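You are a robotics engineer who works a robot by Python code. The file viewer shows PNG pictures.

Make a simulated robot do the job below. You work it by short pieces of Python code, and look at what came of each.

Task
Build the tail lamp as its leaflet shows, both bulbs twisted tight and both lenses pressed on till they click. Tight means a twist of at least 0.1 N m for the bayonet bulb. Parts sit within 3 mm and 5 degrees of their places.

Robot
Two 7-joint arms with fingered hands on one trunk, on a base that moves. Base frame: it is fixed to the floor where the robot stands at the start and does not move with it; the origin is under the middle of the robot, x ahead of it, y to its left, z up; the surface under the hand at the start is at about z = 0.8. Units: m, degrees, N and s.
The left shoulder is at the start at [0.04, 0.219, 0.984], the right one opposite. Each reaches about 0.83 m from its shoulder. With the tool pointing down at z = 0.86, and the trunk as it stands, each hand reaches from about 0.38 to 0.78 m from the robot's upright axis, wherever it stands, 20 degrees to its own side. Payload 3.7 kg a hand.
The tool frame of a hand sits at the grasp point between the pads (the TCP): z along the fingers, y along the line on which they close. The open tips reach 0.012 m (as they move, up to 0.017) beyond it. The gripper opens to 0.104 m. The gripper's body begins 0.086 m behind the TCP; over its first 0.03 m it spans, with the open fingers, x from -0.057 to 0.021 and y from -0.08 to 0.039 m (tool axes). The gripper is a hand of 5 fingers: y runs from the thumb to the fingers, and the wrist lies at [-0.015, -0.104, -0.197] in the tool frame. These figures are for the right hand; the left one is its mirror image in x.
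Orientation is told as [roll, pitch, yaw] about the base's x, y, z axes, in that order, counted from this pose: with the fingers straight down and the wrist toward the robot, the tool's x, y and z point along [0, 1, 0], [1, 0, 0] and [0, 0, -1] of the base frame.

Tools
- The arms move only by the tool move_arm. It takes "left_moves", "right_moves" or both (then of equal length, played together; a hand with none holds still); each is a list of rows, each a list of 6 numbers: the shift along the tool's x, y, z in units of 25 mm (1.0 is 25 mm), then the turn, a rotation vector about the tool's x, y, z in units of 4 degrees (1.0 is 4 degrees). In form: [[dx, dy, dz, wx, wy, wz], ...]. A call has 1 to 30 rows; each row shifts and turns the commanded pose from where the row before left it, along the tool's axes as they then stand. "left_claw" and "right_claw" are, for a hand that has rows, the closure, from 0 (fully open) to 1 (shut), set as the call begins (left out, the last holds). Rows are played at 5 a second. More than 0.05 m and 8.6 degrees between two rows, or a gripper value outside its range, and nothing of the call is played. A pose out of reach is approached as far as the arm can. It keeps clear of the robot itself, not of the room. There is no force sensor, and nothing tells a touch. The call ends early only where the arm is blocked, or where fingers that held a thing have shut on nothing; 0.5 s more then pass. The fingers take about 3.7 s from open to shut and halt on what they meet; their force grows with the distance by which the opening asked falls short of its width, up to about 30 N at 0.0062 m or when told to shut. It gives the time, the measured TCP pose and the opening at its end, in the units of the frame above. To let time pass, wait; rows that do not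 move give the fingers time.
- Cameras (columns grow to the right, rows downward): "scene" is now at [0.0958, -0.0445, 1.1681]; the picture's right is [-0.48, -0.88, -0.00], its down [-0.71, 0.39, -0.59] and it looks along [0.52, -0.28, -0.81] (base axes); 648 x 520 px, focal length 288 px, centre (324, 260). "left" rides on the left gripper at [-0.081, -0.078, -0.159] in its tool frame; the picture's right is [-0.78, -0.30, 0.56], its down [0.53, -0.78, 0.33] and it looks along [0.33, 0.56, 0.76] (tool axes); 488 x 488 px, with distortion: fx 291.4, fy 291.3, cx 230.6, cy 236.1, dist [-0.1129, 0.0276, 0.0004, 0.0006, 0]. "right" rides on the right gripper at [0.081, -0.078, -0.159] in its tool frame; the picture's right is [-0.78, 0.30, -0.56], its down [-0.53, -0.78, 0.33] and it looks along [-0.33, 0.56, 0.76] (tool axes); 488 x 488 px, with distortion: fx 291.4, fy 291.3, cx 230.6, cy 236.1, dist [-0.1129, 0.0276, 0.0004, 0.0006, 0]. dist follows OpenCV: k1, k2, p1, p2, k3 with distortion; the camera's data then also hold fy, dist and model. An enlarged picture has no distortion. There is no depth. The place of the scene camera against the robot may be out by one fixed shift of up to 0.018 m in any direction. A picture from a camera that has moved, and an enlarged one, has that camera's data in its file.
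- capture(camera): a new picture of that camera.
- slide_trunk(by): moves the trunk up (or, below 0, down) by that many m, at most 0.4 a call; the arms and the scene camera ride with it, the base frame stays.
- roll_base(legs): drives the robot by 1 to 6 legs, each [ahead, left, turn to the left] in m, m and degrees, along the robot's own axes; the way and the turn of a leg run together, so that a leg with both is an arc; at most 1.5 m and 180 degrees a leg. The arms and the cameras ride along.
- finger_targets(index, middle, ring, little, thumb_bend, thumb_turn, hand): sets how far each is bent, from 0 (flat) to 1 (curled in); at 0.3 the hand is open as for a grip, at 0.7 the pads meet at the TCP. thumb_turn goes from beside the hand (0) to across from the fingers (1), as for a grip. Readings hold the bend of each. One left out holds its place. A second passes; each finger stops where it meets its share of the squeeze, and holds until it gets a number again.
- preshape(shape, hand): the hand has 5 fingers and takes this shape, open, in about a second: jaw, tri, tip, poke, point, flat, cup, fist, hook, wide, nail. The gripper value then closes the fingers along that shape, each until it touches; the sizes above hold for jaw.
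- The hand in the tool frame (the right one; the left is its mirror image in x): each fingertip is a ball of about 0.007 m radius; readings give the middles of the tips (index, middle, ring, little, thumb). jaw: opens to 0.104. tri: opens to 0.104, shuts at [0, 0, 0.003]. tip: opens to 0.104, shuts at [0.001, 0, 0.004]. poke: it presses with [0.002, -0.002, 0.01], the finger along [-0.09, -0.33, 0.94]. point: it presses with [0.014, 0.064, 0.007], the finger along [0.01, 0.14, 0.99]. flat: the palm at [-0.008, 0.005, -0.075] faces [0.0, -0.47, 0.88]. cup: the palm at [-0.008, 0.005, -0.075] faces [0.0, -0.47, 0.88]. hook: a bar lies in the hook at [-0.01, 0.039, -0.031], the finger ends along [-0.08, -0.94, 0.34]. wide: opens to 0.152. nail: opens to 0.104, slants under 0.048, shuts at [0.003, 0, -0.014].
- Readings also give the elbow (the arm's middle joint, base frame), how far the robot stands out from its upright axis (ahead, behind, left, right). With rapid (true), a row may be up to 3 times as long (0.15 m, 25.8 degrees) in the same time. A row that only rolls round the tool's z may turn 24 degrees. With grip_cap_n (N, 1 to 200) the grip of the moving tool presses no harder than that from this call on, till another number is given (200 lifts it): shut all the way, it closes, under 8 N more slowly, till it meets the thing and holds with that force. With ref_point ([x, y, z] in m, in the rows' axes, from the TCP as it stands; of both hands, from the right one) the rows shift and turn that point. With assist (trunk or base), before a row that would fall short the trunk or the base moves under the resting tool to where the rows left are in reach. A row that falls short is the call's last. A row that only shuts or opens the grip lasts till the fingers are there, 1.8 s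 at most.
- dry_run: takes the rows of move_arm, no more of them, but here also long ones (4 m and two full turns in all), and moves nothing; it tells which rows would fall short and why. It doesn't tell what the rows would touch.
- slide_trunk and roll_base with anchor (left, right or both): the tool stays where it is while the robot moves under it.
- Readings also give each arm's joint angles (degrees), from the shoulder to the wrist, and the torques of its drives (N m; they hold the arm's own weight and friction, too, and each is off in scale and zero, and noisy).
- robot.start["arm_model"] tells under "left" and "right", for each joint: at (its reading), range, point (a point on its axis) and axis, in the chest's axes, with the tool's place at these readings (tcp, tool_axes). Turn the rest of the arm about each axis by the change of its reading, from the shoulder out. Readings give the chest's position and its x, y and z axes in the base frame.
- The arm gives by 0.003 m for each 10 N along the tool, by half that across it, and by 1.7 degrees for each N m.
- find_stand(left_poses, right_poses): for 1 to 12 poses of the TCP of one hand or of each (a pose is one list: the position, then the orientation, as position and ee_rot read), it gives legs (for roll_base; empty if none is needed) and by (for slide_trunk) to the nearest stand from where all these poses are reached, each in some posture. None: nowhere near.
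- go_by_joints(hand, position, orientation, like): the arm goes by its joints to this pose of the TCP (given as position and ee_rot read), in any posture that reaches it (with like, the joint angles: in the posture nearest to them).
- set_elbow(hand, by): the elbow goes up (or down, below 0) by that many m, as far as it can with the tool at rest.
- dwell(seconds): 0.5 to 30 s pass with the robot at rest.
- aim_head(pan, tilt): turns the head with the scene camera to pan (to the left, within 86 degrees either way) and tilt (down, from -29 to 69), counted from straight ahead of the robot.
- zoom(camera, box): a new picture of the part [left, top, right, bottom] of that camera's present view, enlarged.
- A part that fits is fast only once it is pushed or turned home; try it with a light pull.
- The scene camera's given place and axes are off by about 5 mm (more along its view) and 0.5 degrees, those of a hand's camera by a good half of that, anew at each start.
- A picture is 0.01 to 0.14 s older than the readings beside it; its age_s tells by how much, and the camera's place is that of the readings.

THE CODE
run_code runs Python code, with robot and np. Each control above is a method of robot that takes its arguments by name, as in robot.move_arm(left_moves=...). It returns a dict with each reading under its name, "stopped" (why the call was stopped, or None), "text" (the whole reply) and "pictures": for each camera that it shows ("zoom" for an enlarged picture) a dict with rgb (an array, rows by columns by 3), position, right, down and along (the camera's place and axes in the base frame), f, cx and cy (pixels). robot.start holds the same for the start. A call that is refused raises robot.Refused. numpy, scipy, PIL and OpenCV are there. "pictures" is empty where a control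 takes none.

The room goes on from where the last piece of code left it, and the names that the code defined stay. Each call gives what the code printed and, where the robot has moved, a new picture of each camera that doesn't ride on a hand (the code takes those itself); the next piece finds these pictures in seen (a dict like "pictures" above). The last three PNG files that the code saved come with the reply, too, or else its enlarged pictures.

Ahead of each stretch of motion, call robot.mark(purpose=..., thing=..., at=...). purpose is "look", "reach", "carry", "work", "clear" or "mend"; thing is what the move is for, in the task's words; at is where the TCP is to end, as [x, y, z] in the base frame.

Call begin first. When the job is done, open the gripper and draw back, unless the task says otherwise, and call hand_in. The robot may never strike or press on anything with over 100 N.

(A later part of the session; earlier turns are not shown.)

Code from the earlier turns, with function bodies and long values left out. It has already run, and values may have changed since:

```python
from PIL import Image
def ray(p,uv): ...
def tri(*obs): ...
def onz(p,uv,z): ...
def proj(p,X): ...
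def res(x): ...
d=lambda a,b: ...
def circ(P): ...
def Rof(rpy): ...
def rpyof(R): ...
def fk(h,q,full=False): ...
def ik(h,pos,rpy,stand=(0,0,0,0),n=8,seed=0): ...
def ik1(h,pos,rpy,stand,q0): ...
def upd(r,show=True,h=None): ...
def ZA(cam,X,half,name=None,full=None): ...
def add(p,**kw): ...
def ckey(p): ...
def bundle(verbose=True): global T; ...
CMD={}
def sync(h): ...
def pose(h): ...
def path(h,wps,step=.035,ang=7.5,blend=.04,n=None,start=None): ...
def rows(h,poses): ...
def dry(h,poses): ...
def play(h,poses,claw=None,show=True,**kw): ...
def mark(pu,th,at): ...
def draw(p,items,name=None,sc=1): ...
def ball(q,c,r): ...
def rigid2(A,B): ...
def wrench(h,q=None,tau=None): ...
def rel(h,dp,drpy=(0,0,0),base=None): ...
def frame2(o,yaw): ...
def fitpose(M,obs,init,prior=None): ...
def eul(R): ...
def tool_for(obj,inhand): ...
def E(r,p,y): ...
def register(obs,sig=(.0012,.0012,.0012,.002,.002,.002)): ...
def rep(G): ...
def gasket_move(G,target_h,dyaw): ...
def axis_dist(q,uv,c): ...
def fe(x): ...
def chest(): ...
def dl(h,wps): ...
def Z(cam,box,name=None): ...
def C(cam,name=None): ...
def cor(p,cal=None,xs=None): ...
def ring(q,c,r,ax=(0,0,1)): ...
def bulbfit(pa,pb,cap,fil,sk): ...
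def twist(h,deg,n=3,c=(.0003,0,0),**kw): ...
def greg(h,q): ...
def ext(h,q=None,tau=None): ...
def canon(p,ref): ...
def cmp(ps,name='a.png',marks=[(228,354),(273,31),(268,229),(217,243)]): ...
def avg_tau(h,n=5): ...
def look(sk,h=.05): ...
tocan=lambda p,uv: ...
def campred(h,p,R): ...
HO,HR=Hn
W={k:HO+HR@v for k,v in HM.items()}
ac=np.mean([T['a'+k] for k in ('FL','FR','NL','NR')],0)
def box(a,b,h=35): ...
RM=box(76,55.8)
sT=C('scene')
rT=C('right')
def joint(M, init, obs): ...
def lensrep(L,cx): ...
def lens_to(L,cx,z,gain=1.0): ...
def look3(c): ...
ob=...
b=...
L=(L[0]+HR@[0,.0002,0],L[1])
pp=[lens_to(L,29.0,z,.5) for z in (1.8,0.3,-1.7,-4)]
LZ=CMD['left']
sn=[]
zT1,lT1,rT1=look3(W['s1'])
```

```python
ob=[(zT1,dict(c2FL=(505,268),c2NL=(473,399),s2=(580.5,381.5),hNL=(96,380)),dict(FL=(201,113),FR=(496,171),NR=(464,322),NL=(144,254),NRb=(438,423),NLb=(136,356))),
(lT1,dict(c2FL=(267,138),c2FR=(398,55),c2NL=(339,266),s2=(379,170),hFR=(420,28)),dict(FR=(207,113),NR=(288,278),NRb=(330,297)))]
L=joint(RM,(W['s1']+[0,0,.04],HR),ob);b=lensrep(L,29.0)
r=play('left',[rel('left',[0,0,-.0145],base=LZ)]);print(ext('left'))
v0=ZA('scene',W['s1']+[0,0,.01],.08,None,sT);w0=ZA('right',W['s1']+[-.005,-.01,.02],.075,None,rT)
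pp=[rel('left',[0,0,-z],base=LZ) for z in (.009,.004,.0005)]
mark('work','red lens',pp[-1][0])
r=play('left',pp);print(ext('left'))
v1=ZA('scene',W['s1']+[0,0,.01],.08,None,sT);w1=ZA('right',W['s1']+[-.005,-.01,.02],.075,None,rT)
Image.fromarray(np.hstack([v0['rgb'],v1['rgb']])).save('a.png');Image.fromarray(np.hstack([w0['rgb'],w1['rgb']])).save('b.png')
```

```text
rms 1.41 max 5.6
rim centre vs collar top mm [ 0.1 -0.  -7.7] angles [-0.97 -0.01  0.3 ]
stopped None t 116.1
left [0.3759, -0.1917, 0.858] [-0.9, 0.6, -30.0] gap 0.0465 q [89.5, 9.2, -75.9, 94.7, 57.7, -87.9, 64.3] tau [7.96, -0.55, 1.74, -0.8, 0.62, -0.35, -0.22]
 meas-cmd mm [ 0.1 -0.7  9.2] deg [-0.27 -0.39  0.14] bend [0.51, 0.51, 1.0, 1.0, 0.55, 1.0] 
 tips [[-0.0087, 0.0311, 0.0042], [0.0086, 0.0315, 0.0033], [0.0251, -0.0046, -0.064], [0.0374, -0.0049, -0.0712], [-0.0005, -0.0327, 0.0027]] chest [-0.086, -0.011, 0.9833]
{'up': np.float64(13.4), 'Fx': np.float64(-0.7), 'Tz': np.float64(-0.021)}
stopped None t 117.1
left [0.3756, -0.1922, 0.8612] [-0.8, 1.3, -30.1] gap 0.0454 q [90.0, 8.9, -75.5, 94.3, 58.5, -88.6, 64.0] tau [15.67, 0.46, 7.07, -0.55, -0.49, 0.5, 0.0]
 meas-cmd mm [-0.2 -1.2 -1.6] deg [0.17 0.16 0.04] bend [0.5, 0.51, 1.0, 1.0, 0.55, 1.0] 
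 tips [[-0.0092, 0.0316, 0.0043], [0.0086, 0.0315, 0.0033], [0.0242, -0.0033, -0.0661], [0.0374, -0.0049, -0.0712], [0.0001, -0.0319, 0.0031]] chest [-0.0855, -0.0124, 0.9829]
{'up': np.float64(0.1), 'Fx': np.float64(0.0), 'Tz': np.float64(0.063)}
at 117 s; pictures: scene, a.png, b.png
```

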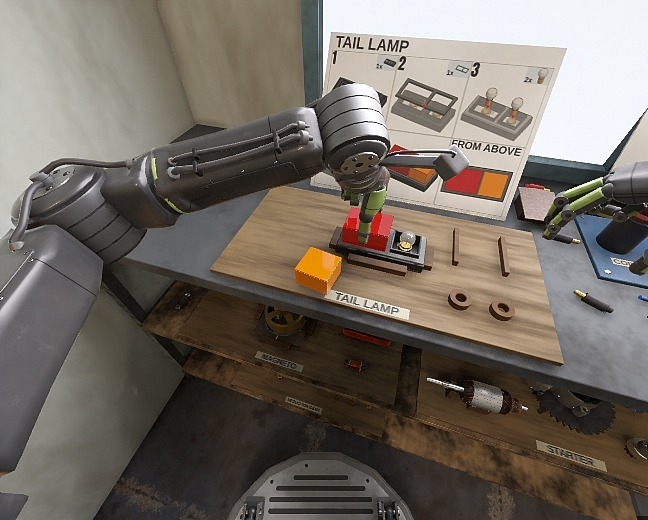

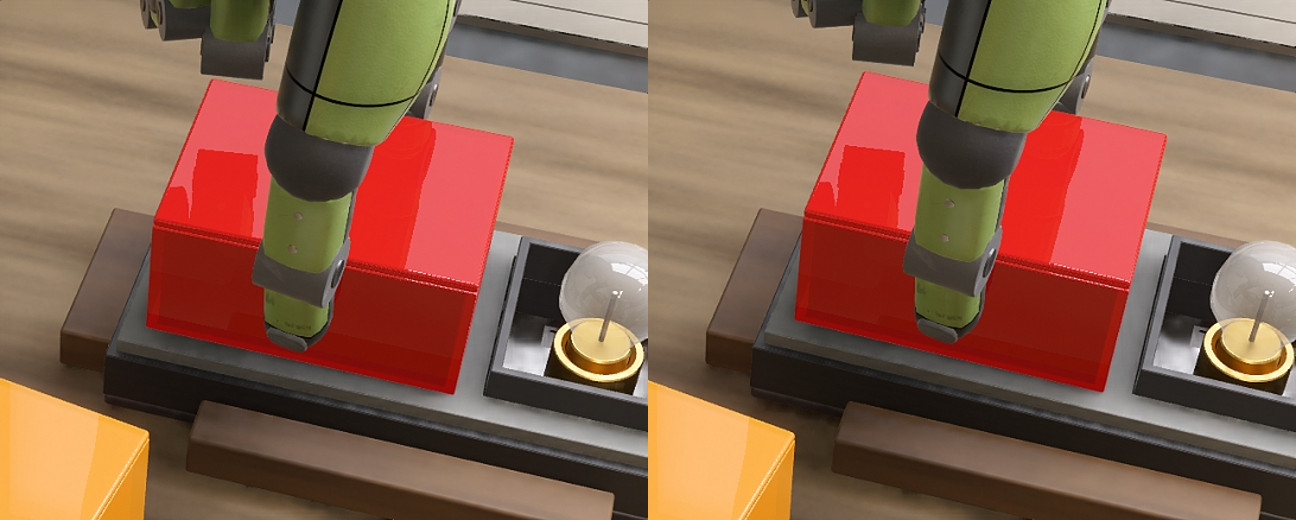

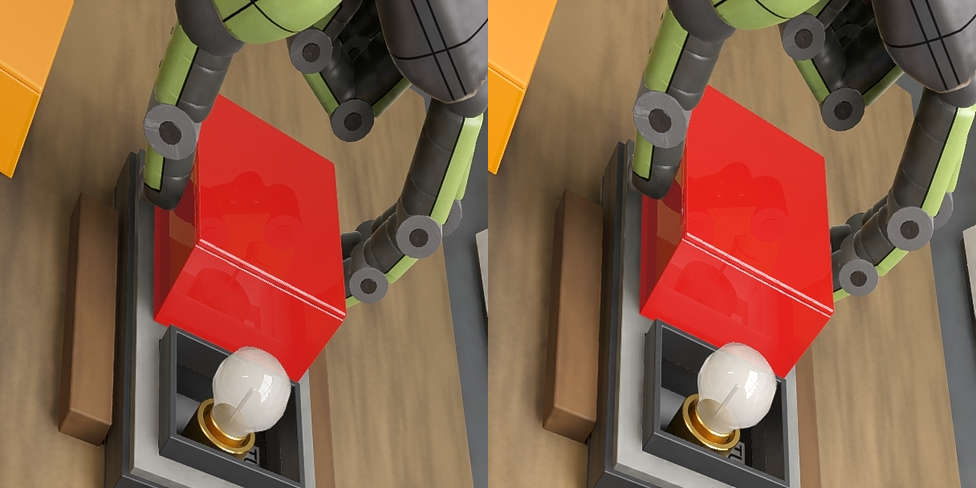

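```python
t1=rel('left',[0,0,-.004],base=LZ);RED=t1
mark('clear','red lens',t1[0])
r=play('left',[t1],show=False)
r=play('left',[t1],claw=.26,show=False)
tg=np.r_[ac[:2]+[.0027,.0009],.838]
pp=path('left',[(t1[0]+[0,0,.042],[0,0,-31]),(tg+[0,0,.058],[0,0,-128.4]),(tg,[0,0,-128.4])],step=.028,ang=8,blend=.022)
r=dry('left',pp)
if 'every row' in r['text']:
    mark('reach','amber lens',tg)
    r=play('left',pp);print(ext('left'))
sU=C('scene');lU=C('left');p_,R_=pose('left')
zU1=ZA('scene',p_,.075,'b.png',sU)
lU1=ZA('left',p_,.06,'c.png',lU)
zU2=ZA('scene',HO,.10,'a.png',sU)
```

```text
18 every row is in reach
left fingertips at the last pose, as now bent (base frame): [[0.285, -0.127, 0.834], [0.298, -0.137, 0.834], [0.344, -0.106, 0.896], [0.354, -0.114, 0.902], [0.349, -0.06, 0.835]]
stopped None t 123.6
left [0.3197, -0.0977, 0.8371] [0.1, -0.1, -128.1] gap 0.0789 q [75.9, 22.0, -60.5, 91.5, 105.0, -89.2, -46.9] tau [14.2, 0.98, 6.21, 1.12, 0.36, 0.79, 0.0]
 meas-cmd mm [-1.1 -2.4 -0.9] deg [-0.14 -0.02  0.3 ] bend [0.4, 0.4, 0.95, 0.96, 0.4, 0.99] 
 tips [[-0.008, 0.0466, 0.0038], [0.0088, 0.0461, 0.0048], [0.0248, -0.0064, -0.0548], [0.0362, -0.0081, -0.0622], [0.0, -0.0464, 0.0033]] chest [-0.0864, -0.0106, 0.9847]
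{'up': np.float64(-0.2), 'Fx': np.float64(-0.3), 'Tz': np.float64(0.066)}
at 124 s; pictures: scene, b.png, c.png, a.png
```

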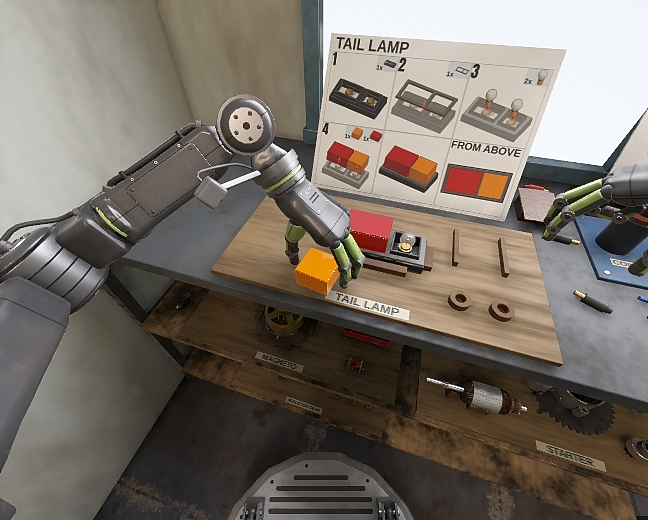

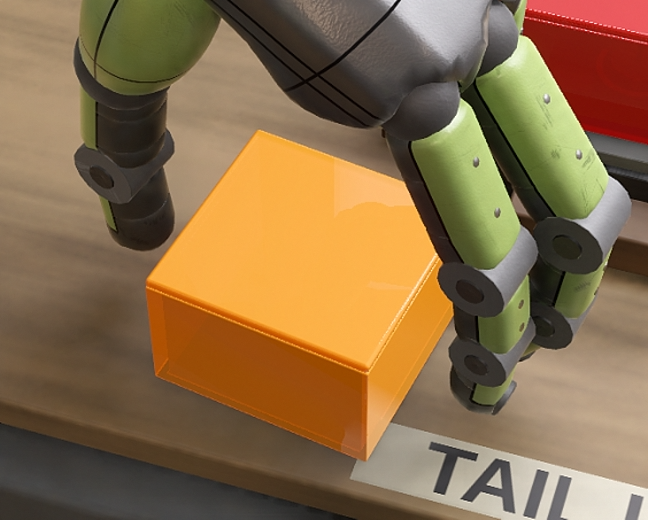

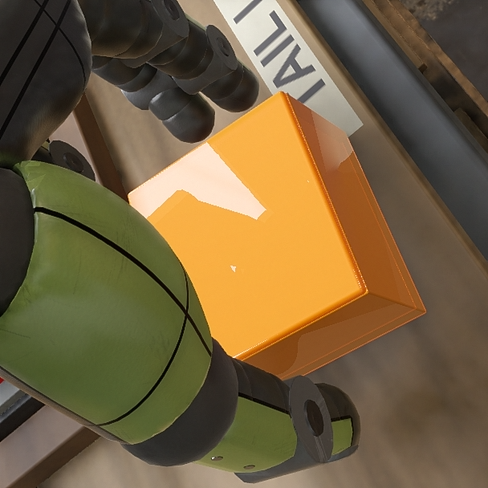

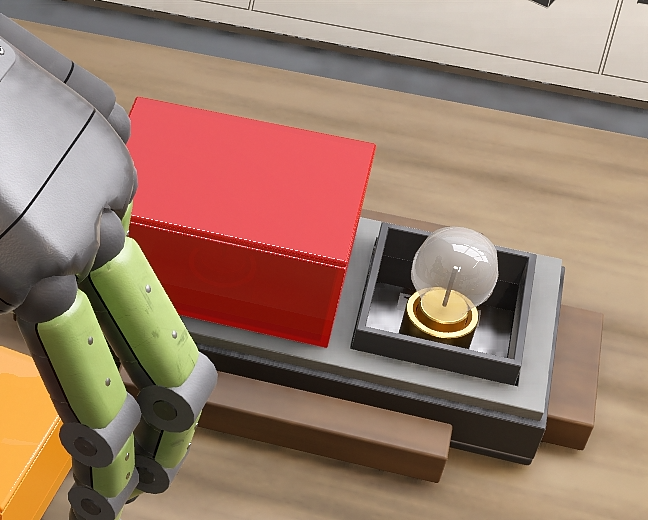

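```python
oa=[(lU1,dict(FR=(283,91),NR=(368,292),NRb=(427,311),FRb=(348,136),FL=(128,193)))]
ob=[(zU1,dict(FR=(370,373),NR=(145,285),NL=(259,129),NRb=(155,377),FRb=(367,461)))]
pr=np.array([.01,.01,.0007,.002,.002,.02])
for dims in ((55.7,53.8),(53.8,55.7)):
    AMB=box(*dims);print(dims);fitpose(AMB,ob,frame2(ac,-38.4),prior=pr);L=fitpose(AMB,oa,frame2(ac,-38.4),prior=pr)
lo=R_.T@(L[0]-p_);print(L[0],eul(L[1]),(lo*1000).round(1))
if np.abs(lo[:2]).max()<.006:
    p0,Rc=CMD['left'];t1=(p0+Rc@[lo[0]+.0015,lo[1]-.0005,0],Rc)
    mark('reach','amber lens',t1[0])
    r=play('left',[t1]*6,claw=1,grip_cap_n=24);print(ext('left'))
    if .044<r['left_finger_gap']<.06:
        tg=LZ[0]+HR@[-.069,0,0]+[0,0,.0085];Rt=LZ[1]
        pp=path('left',[(t1[0]+[0,0,.07],Rc),(tg+[0,0,.046],Rt),(tg,Rt)],step=.025,ang=8,blend=.016)
        for p,R in pp[-7:]: print((HR.T@(p-tg)*1000).round(1),rpyof(R).round(1))
        r=dry('left',pp)
        if 'every row' in r['text']:
            mark('carry','amber lens',tg)
            r=play('left',pp[:-4]+[]) if False else None
            AP=pp
```

```text
(55.7, 53.8)
rms px 2.46 max 4.8
rms px 2.14 max 4.5
(53.8, 55.7)
rms px 1.25 max 3.0
rms px 1.19 max 2.9
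[ 0.32   -0.0956  0.8444] [ -0.01  -0.07 -38.59] [-1.  -1.8 -7.3]
stopped None t 125.3
left [0.3222, -0.0949, 0.8367] [0.1, -0.1, -128.1] gap 0.0543 q [75.8, 22.1, -60.3, 91.2, 105.1, -89.4, -47.3] tau [14.15, 0.08, 5.65, 0.27, 0.43, 0.74, 0.01]
 meas-cmd mm [-0.5 -1.1 -1.3] deg [-0.14 -0.02  0.3 ] bend [0.52, 0.51, 0.95, 0.96, 0.47, 1.0] 
 tips [[-0.0083, 0.0299, 0.0048], [0.009, 0.0321, 0.0035], [0.0248, -0.0064, -0.0548], [0.0362, -0.0081, -0.0622], [-0.0004, -0.0385, 0.0029]] chest [-0.0864, -0.0106, 0.9847]
{'up': np.float64(-0.4), 'Fx': np.float64(-0.0), 'Tz': np.float64(0.06)}
[33.4 24.6 43.4] [ -0.8   0.7 -55.8]
[23.3 17.1 44.2] [ -0.9   0.8 -48.1]
[13.1  9.7 45. ] [ -0.9   0.9 -40.3]
[ 3.   2.2 45.5] [ -0.9   1.  -32.5]
[ 0.   0.  24.4] [ -0.9   1.1 -30.1]
[0.  0.  8.1] [ -0.9   1.1 -30.1]
[-0. -0.  0.] [ -0.9   1.1 -30.1]
19 every row is in reach
left fingertips at the last pose, as now bent (base frame): [[0.364, -0.274, 0.866], [0.374, -0.26, 0.868], [0.349, -0.227, 0.926], [0.354, -0.216, 0.933], [0.309, -0.233, 0.869]]
at 125 s; pictures: scene
```

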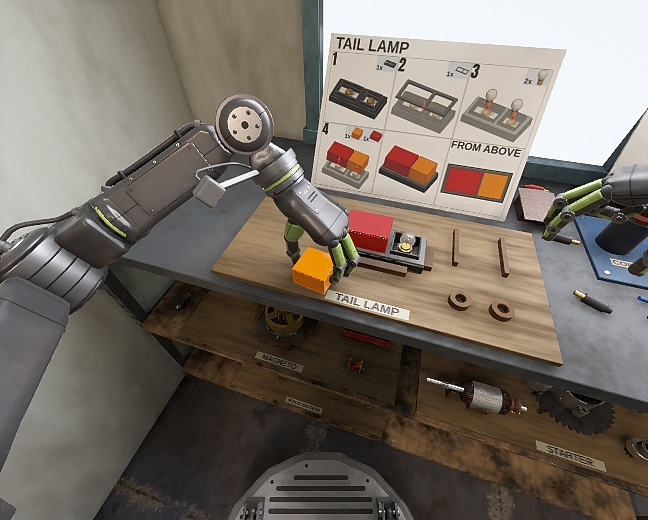

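```python
p_,R_=pose('left');zU1=ZA('scene',p_,.075,'b.png');lU1=ZA('left',p_,.06,'c.png')
```

```text
at 125 s; pictures: b.png, c.png
```

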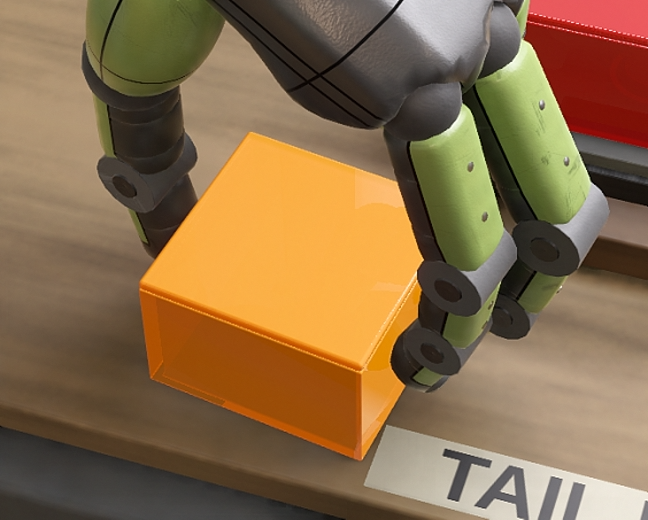

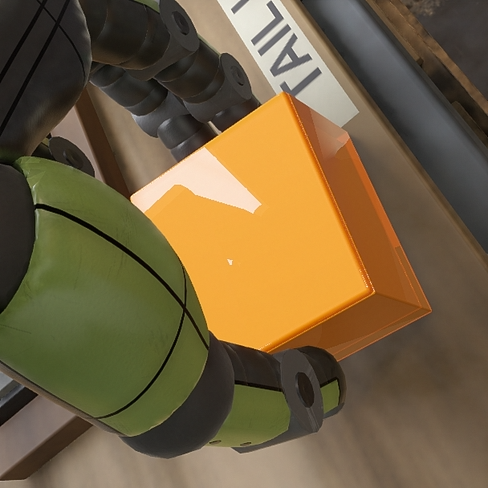

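```python
t1=CMD['left'];tg=LZ[0]+HR@[-.069,-.002,0]+[0,0,.043];Rt=LZ[1]
pp=[t1]+path('left',[(t1[0]+[0,0,.072],t1[1]),(tg+[0,0,.006],Rt),(tg,Rt)],step=.025,ang=8,blend=.016)
mark('carry','amber lens',tg)
r=play('left',pp);print(ext('left'))
zT1,lT1,rT1=ZA('scene',W['s2']+[0,0,.035],.085,'a.png'),ZA('left',W['s2']+[-.005,-.005,.03],.07,'b.png'),ZA('right',W['s2']+[0,0,.035],.075,'c.png')
```

```text
stopped None t 129.7
left [0.3419, -0.2521, 0.905] [-1.0, 1.0, -30.0] gap 0.0453 q [99.6, -2.0, -78.4, 84.7, 65.2, -87.8, 68.1] tau [14.26, 2.54, 6.8, -1.5, -0.54, 0.55, -0.02]
 meas-cmd mm [-1.7 -0.  -1.3] deg [-0.16  0.    0.14] bend [0.52, 0.52, 1.0, 1.0, 0.55, 1.0] 
 tips [[-0.008, 0.0312, 0.0052], [0.0088, 0.031, 0.0033], [0.0247, -0.0042, -0.0659], [0.0371, -0.0049, -0.0702], [0.0004, -0.0345, 0.0025]] chest [-0.0858, -0.0123, 0.9849]
{'up': np.float64(-0.5), 'Fx': np.float64(0.2), 'Tz': np.float64(0.026)}
at 130 s; pictures: scene, a.png, b.png, c.png
```

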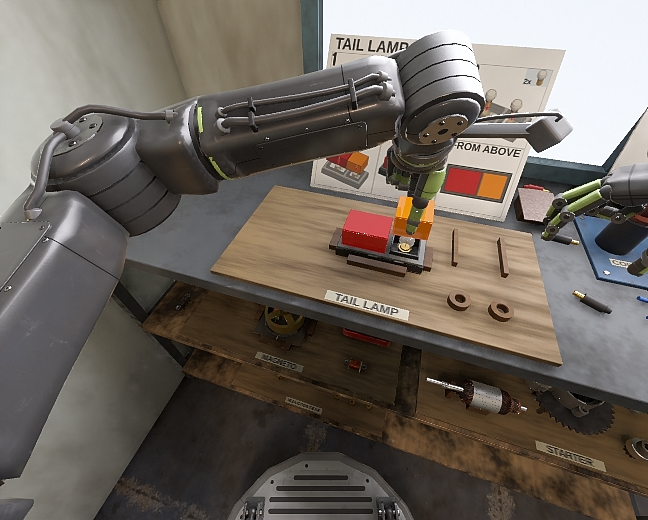

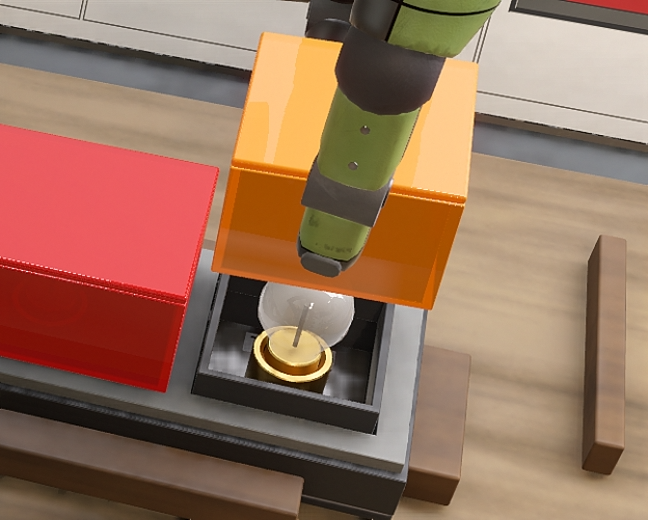

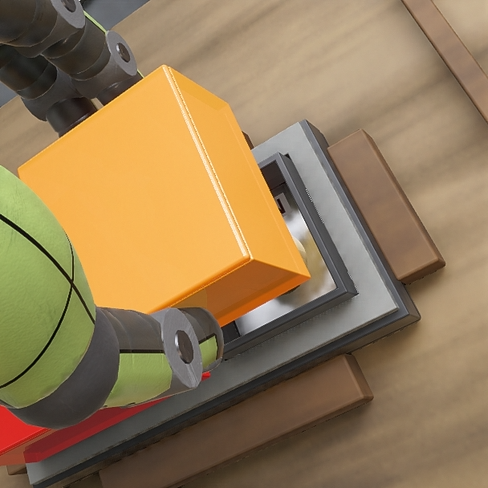

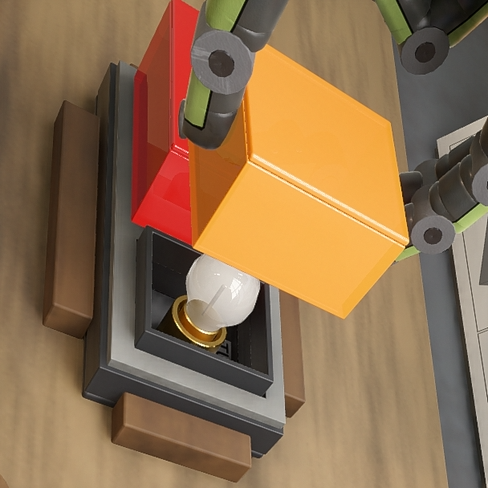

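```python
ob=[(zT1,dict(c2NL=(196,368),c2NR=(380,407),s2=(293,354),hNR=(407,482)),dict(FL=(262,32),FR=(479,63),NR=(467,197),NL=(230,162),NRb=(433,310),NLb=(211,270))),
(lT1,dict(c2FR=(278,152),c2NR=(349,291),hFR=(306,119),hNR=(409,312)),dict(FR=(164,64),NR=(251,258),NRb=(311,278),FRb=(228,104),FL=(16,168))),
(rT1,dict(c2NL=(148,225),c2NR=(145,330),c2FR=(274,379),s2=(199,321),hNR=(99,366),hFR=(284,431),hNL=(111,62)),dict(NR=(248,153),FR=(409,242),FL=(391,122),NRb=(193,247),FRb=(343,319)))]
for o in (ob[:2],ob[1:],ob):
    L=joint(AMB,(W['s2']+[0,0,.08],HR),o);b=lensrep(L,-40.0)
if np.abs(b[:2]).max()<6:
    tp=lens_to(L,-40.0,2.0,.8)
    mark('carry','amber lens',tp[0])
    r=play('left',path('left',[(tp[0]+[0,0,.027],tp[1]),tp],step=.01,blend=.005));print(ext('left'))
    zT1,lT1,rT1=ZA('scene',W['s2']+[0,0,.015],.07,'a.png'),ZA('left',W['s2']+[-.008,-.01,.015],.06,'b.png'),ZA('right',W['s2']+[0,0,.02],.06,'c.png')
```

```text
rms 1.47 max 5.0
rim centre vs collar top mm [ 0.2 -0.  39.4] angles [0.79 2.23 0.15]
rms 0.93 max 2.1
rim centre vs collar top mm [ 0.7 -0.5 39.5] angles [ 0.51  1.66 -0.18]
rms 1.36 max 5.1
rim centre vs collar top mm [ 0.2 -0.  39.6] angles [ 0.73  2.17 -0.  ]
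stopped None t 131.3
left [0.3425, -0.2533, 0.8686] [0.8, 0.3, -29.9] gap 0.0453 q [102.9, -1.8, -88.7, 86.5, 67.7, -80.6, 73.1] tau [13.74, 2.96, 6.49, -1.21, -0.52, 0.25, -0.05]
 meas-cmd mm [-0.4 -0.5 -0.2] deg [-0.17 -0.14  0.2 ] bend [0.52, 0.52, 1.0, 1.0, 0.55, 1.0] 
 tips [[-0.008, 0.0312, 0.0052], [0.0088, 0.031, 0.0033], [0.0247, -0.0042, -0.0659], [0.0371, -0.0049, -0.0702], [0.0004, -0.0345, 0.0025]] chest [-0.0853, -0.0123, 0.9822]
{'up': np.float64(0.5), 'Fx': np.float64(-0.7), 'Tz': np.float64(0.03)}
at 131 s; pictures: scene, a.png, b.png, c.png
```

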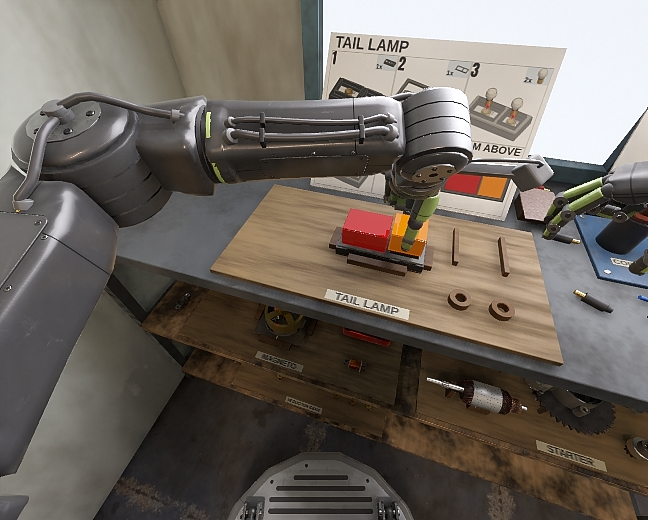

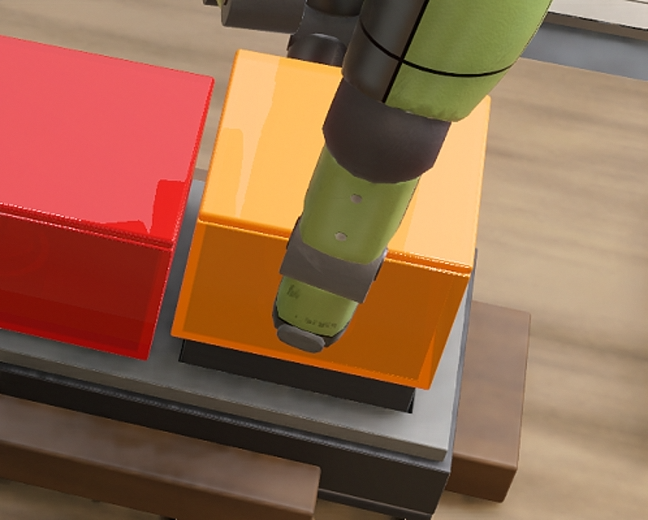

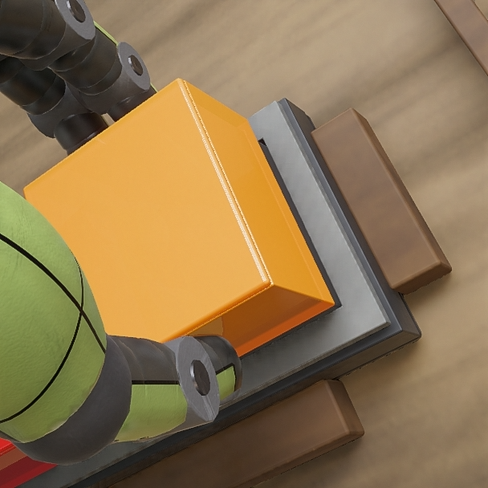

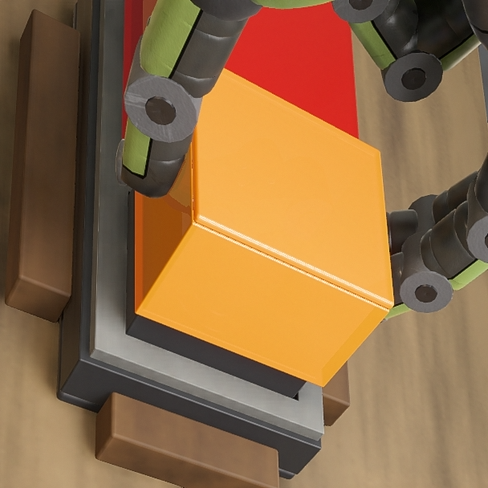

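```python
for k in RM: W['R'+k]=HO+HR@(RM[k]+[.029,0,.027])
ob=[(zT1,dict(hNR=(450,472),hFR=(477,250),RFR=(214,77),RNR=(174,246),RNRb=(148,360)),dict(FL=(238,49),FR=(490,97),NR=(472,271),NL=(198,218),NRb=(430,389),NLb=(171,335))),
(lT1,dict(hFR=(283,97),hNR=(405,328)),dict(FR=(180,78),NR=(271,286),NRb=(335,304),FRb=(248,120),FL=(23,190))),
(rT1,dict(hNR=(78,358),hFR=(322,444)),dict(NR=(195,215),FR=(394,304),FL=(381,151),NRb=(135,313),FRb=(323,387)))]
for o in (ob[:2],ob[1:],ob):
    L=joint(AMB,(W['s2']+[0,0,.045],HR),o);b=lensrep(L,-40.0)
```

```text
rms 1.23 max 3.4
rim centre vs collar top mm [ 0.6 -0.7  1. ] angles [-0.29  0.54  0.05]
rms 0.64 max 1.9
rim centre vs collar top mm [ 1.2 -1.8 -0.2] angles [-0.31  0.53 -0.44]
rms 1.18 max 3.6
rim centre vs collar top mm [ 0.5 -1.3  0.5] angles [-0.22  0.61 -0.16]
at 131 s; pictures: none, as the robot has not moved
```

```python
dxy=HR@np.array([-.0004,.0008,0])
pp=[rel('left',dxy+[0,0,-z]) for z in (0,.0015,.0035,.0055)]
mark('carry','amber lens',pp[-1][0])
r=play('left',pp);print(ext('left'))
zT1,lT1,rT1=ZA('scene',W['s2']+[0,0,.015],.07,'a.png'),ZA('left',W['s2']+[-.008,-.01,.015],.06,'b.png'),ZA('right',W['s2']+[0,0,.02],.06,'c.png')
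```

```text
stopped None t 133.1
left [0.3432, -0.2545, 0.8632] [0.9, 0.3, -29.9] gap 0.0451 q [102.4, -1.9, -89.0, 86.6, 67.2, -80.4, 73.4] tau [14.41, 3.17, 6.41, -1.49, -0.55, 0.22, 0.06]
 meas-cmd mm [ 1.2 -1.8 -0.1] deg [-0.09 -0.19  0.2 ] bend [0.52, 0.52, 1.0, 1.0, 0.55, 1.0] 
 tips [[-0.008, 0.0312, 0.0052], [0.0088, 0.031, 0.0033], [0.0247, -0.0042, -0.0659], [0.0371, -0.0049, -0.0702], [0.0004, -0.0345, 0.0025]] chest [-0.0853, -0.0124, 0.9822]
{'up': np.float64(0.1), 'Fx': np.float64(-0.6), 'Tz': np.float64(0.156)}
at 133 s; pictures: scene, a.png, b.png, c.png
```

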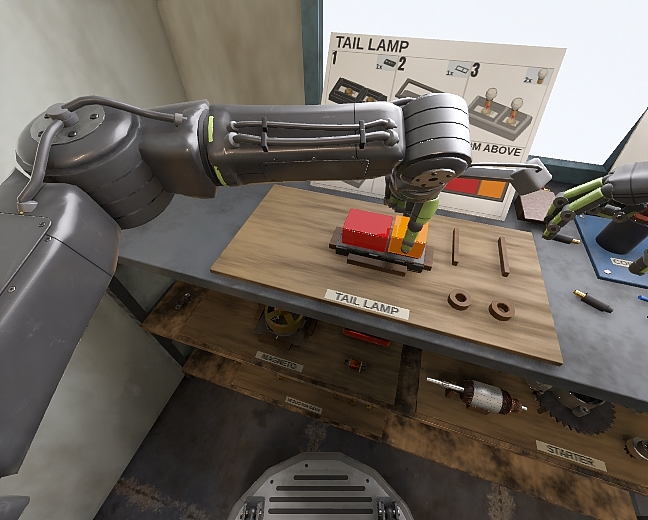

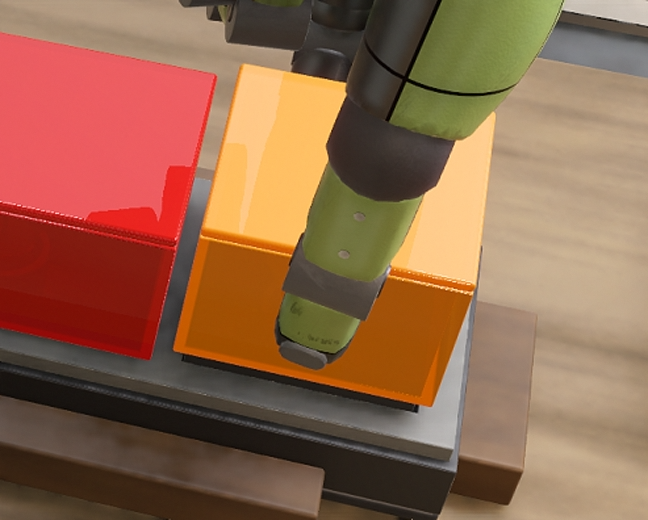

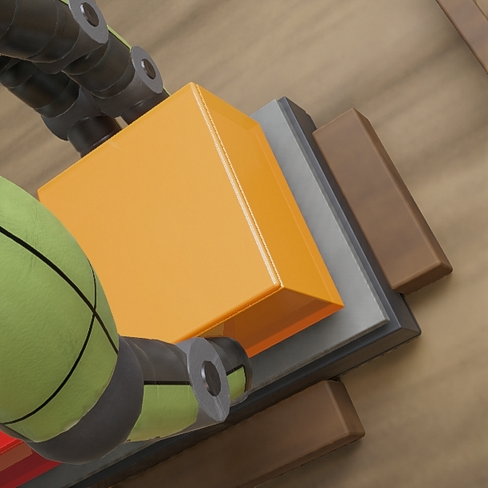

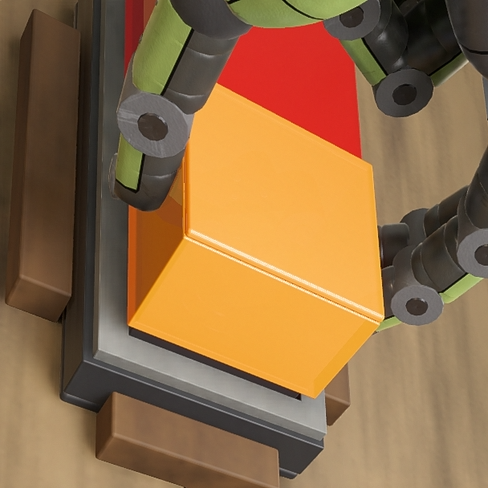

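```python
LA=CMD['left']
pp=[rel('left',[0,0,-z],base=LA) for z in (.002,.005,.008,.011,.0135,.0145)]
mark('work','amber lens',pp[-1][0])
r=play('left',pp);print(ext('left'))
sT=C('scene');rT=C('right')
v0=ZA('scene',W['s2']+[0,0,.012],.07,None,sT);w0=ZA('right',W['s2']+[0,0,.015],.06,None,rT)
pp=[rel('left',[0,0,-z],base=LA) for z in (.009,.004,.0005)]
mark('work','amber lens',pp[-1][0])
r=play('left',pp);print(ext('left'))
v1=ZA('scene',W['s2']+[0,0,.012],.07,None,sT);w1=ZA('right',W['s2']+[0,0,.015],.06,None,rT)
Image.fromarray(np.hstack([v0['rgb'],v1['rgb']])).save('a.png');Image.fromarray(np.hstack([w0['rgb'],w1['rgb']])).save('b.png')
```

```text
stopped None t 134.4
left [0.3427, -0.2539, 0.8592] [0.7, 0.0, -29.7] gap 0.0456 q [101.6, -1.9, -89.4, 87.0, 66.0, -80.0, 74.2] tau [7.8, 0.15, 1.48, -0.63, 0.44, -0.05, -0.14]
 meas-cmd mm [ 0.7 -1.2 10.4] deg [-0.41 -0.35  0.4 ] bend [0.52, 0.53, 1.0, 1.0, 0.55, 1.0] 
 tips [[-0.0081, 0.0301, 0.0035], [0.0089, 0.03, 0.0033], [0.0247, -0.0042, -0.0659], [0.0371, -0.0049, -0.0702], [0.0014, -0.0349, 0.0034]] chest [-0.0871, -0.0106, 0.9833]
{'up': np.float64(10.4), 'Fx': np.float64(-0.3), 'Tz': np.float64(0.009)}
stopped None t 135.3
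left [0.3428, -0.2524, 0.8612] [0.8, 0.4, -29.7] gap 0.0456 q [102.0, -1.7, -88.8, 87.0, 66.7, -80.7, 73.5] tau [15.18, 1.93, 6.52, -1.75, -0.47, 0.47, -0.05]
 meas-cmd mm [ 0.8  0.3 -1.6] deg [-0.12 -0.06  0.4 ] bend [0.52, 0.53, 1.0, 1.0, 0.55, 1.0] 
 tips [[-0.0081, 0.0301, 0.0035], [0.0089, 0.03, 0.0033], [0.0247, -0.0042, -0.0659], [0.0371, -0.0049, -0.0702], [0.0014, -0.0349, 0.0034]] chest [-0.086, -0.0111, 0.9824]
{'up': np.float64(0.4), 'Fx': np.float64(0.1), 'Tz': np.float64(-0.019)}
at 135 s; pictures: scene, a.png, b.png
```

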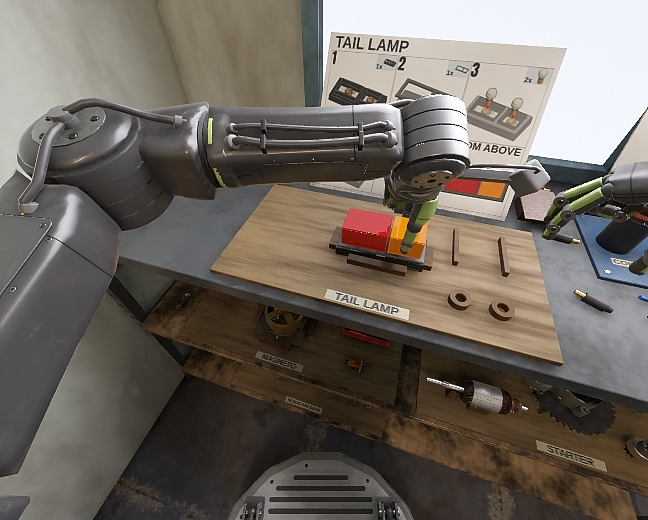

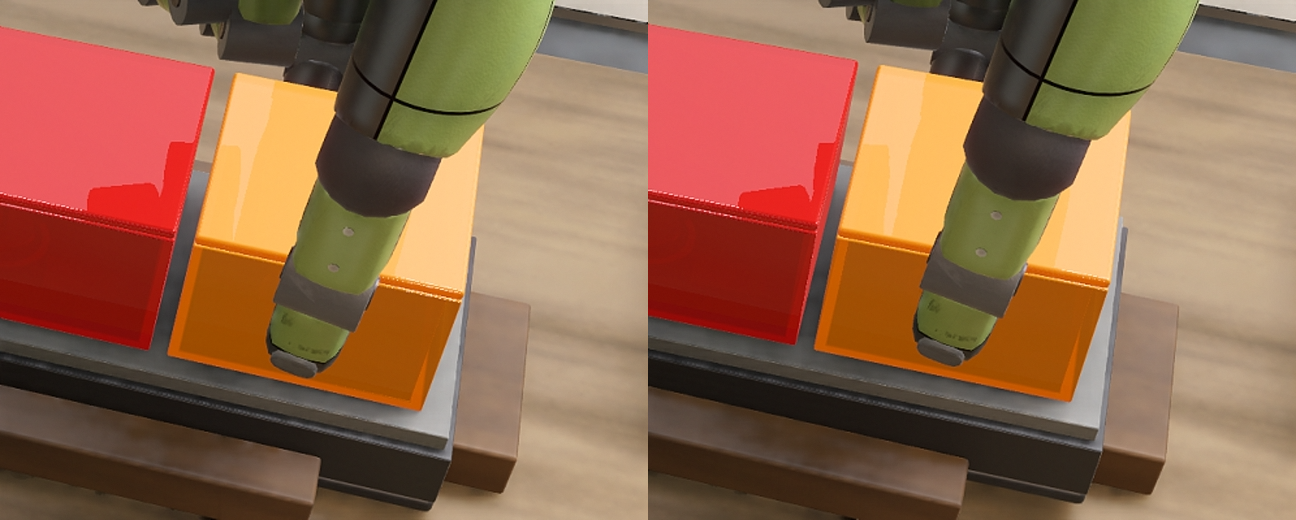

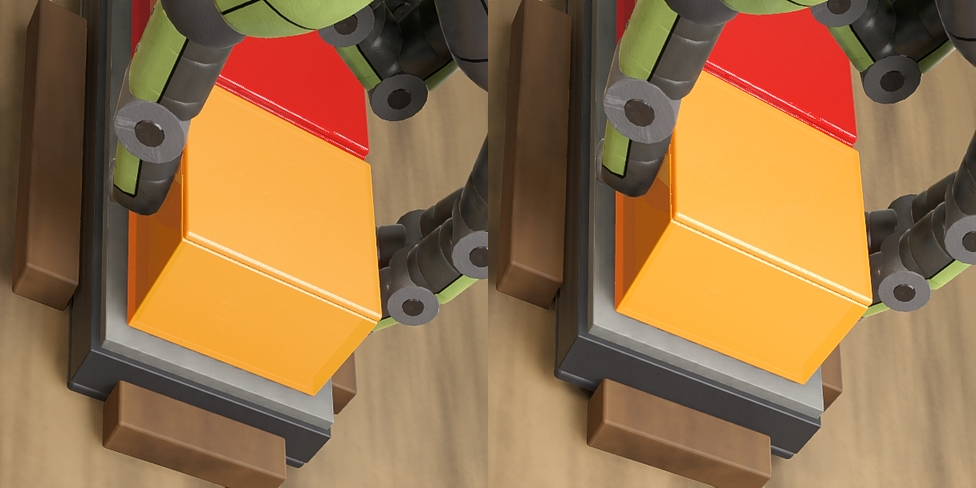

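```python
t1=rel('left',[0,0,-.0045],base=LA)
mark('clear','amber lens',t1[0])
r=play('left',[t1],show=False)
r=play('left',[t1],claw=.26,show=False)
pp=path('left',[(t1[0]+[0,0,.05],[0,0,-30]),([.37,-.04,.96],[0,0,-40])],step=.035,blend=.03)
r=dry('left',pp)
if 'every row' in r['text']:
    mark('clear','amber lens',pp[-1][0])
    r=play('left',pp,claw=0)
sV=C('scene')
zV=ZA('scene',HO+[0,0,.005],.11,'a.png',sV);lV=ZA('left',HO,.10,'b.png');rV=ZA('right',HO,.09,'c.png')
```

```text
10 every row is in reach
left fingertips at the last pose, as now bent (base frame): [[0.4, -0.076, 0.955], [0.409, -0.063, 0.955], [0.381, -0.017, 1.016], [0.387, -0.007, 1.022], [0.333, -0.01, 0.956]]
stopped None t 139.8
left [0.369, -0.0406, 0.9597] [0.0, 0.2, -39.8] gap 0.1036 q [106.1, 37.3, -75.3, 110.7, 83.6, -82.9, 48.1] tau [12.78, -0.13, 5.69, -2.05, -0.3, 0.62, -0.14]
 meas-cmd mm [-1.  -0.6 -0.3] deg [0.13 0.15 0.2 ] bend [0.3, 0.3, 0.95, 0.96, 0.3, 0.97] 
 tips [[-0.0089, 0.0579, 0.0031], [0.0079, 0.0593, 0.0042], [0.0251, -0.0069, -0.0545], [0.0373, -0.0076, -0.0618], [-0.0017, -0.0604, 0.0021]] chest [-0.0842, -0.0102, 0.9849]
at 140 s; pictures: scene, a.png, b.png, c.png
```

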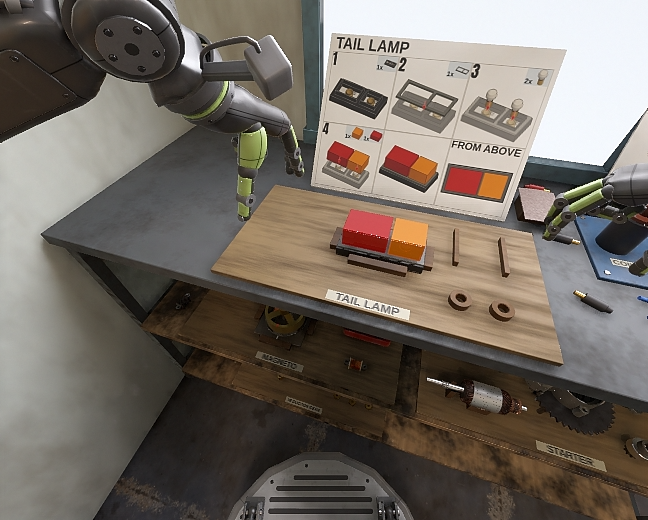

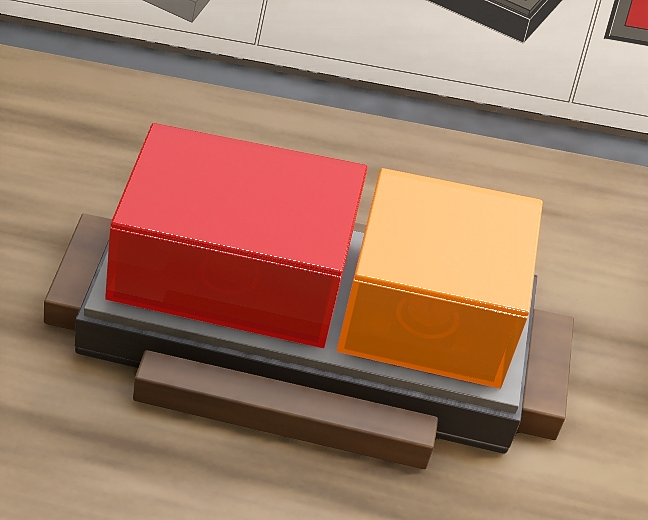

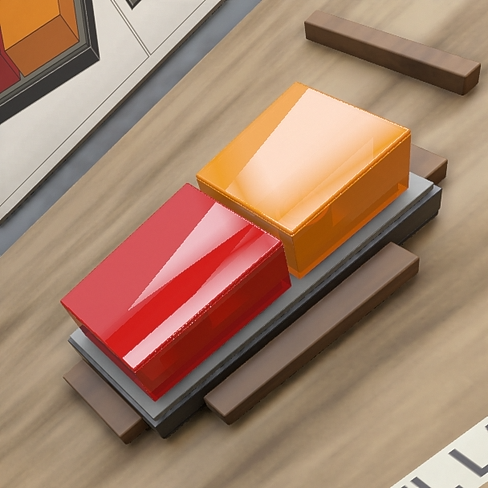

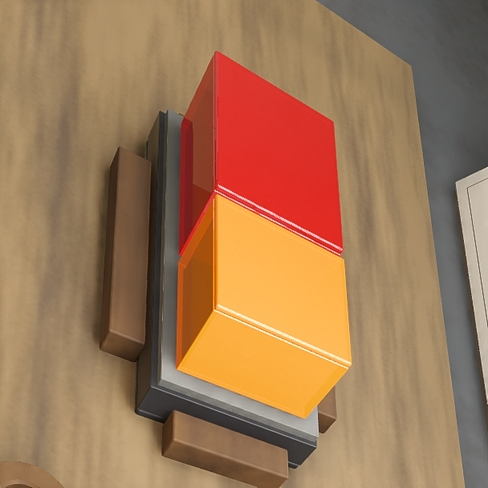

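```python
h1=dict(hNL=(75,318),hNR=(521,420),hFR=(537,277));h2=dict(hFL=(68,339),hNL=(153,426),hNR=(442,189));h3=dict(hNL=(160,111),hNR=(152,386),hFR=(317,443))
L=joint(RM,(W['s1']+[0,0,.036],HR),[(zV,h1,dict(FL=(152,123),FR=(367,165),NR=(341,272),NL=(111,224),NRb=(325,348),NLb=(106,298))),(lV,h2,dict(FL=(60,301),FR=(187,182),NR=(284,242),NL=(133,372),NRb=(291,286),NLb=(155,402))),(rV,h3,dict(NL=(216,51),FL=(334,122),FR=(343,252),NR=(215,188)))]);lensrep(L,29.0)
L=joint(AMB,(W['s2']+[0,0,.036],HR),[(zV,h1,dict(FL=(380,168),FR=(543,200),NR=(529,312),NL=(354,275),NRb=(502,388),NLb=(337,350))),(lV,h2,dict(FL=(196,175),FR=(296,82),NR=(411,131),NL=(293,234),NRb=(409,188),NLb=(300,278))),(rV,h3,dict(NR=(214,309),FR=(352,365),FL=(344,259),NRb=(176,369),FRb=(306,419)))]);lensrep(L,-40.0)
```

```text
rms 0.98 max 2.9
rim centre vs collar top mm [ 0.2 -0.5 -8.1] angles [-0.39  0.03 -0.03]
rms 1.09 max 3.2
rim centre vs collar top mm [-0.1 -0.  -7.9] angles [-0.14  0.2  -0.17]
at 140 s; pictures: none, as the robot has not moved
```

Request:
hand_in()

```text
Handed in.
```

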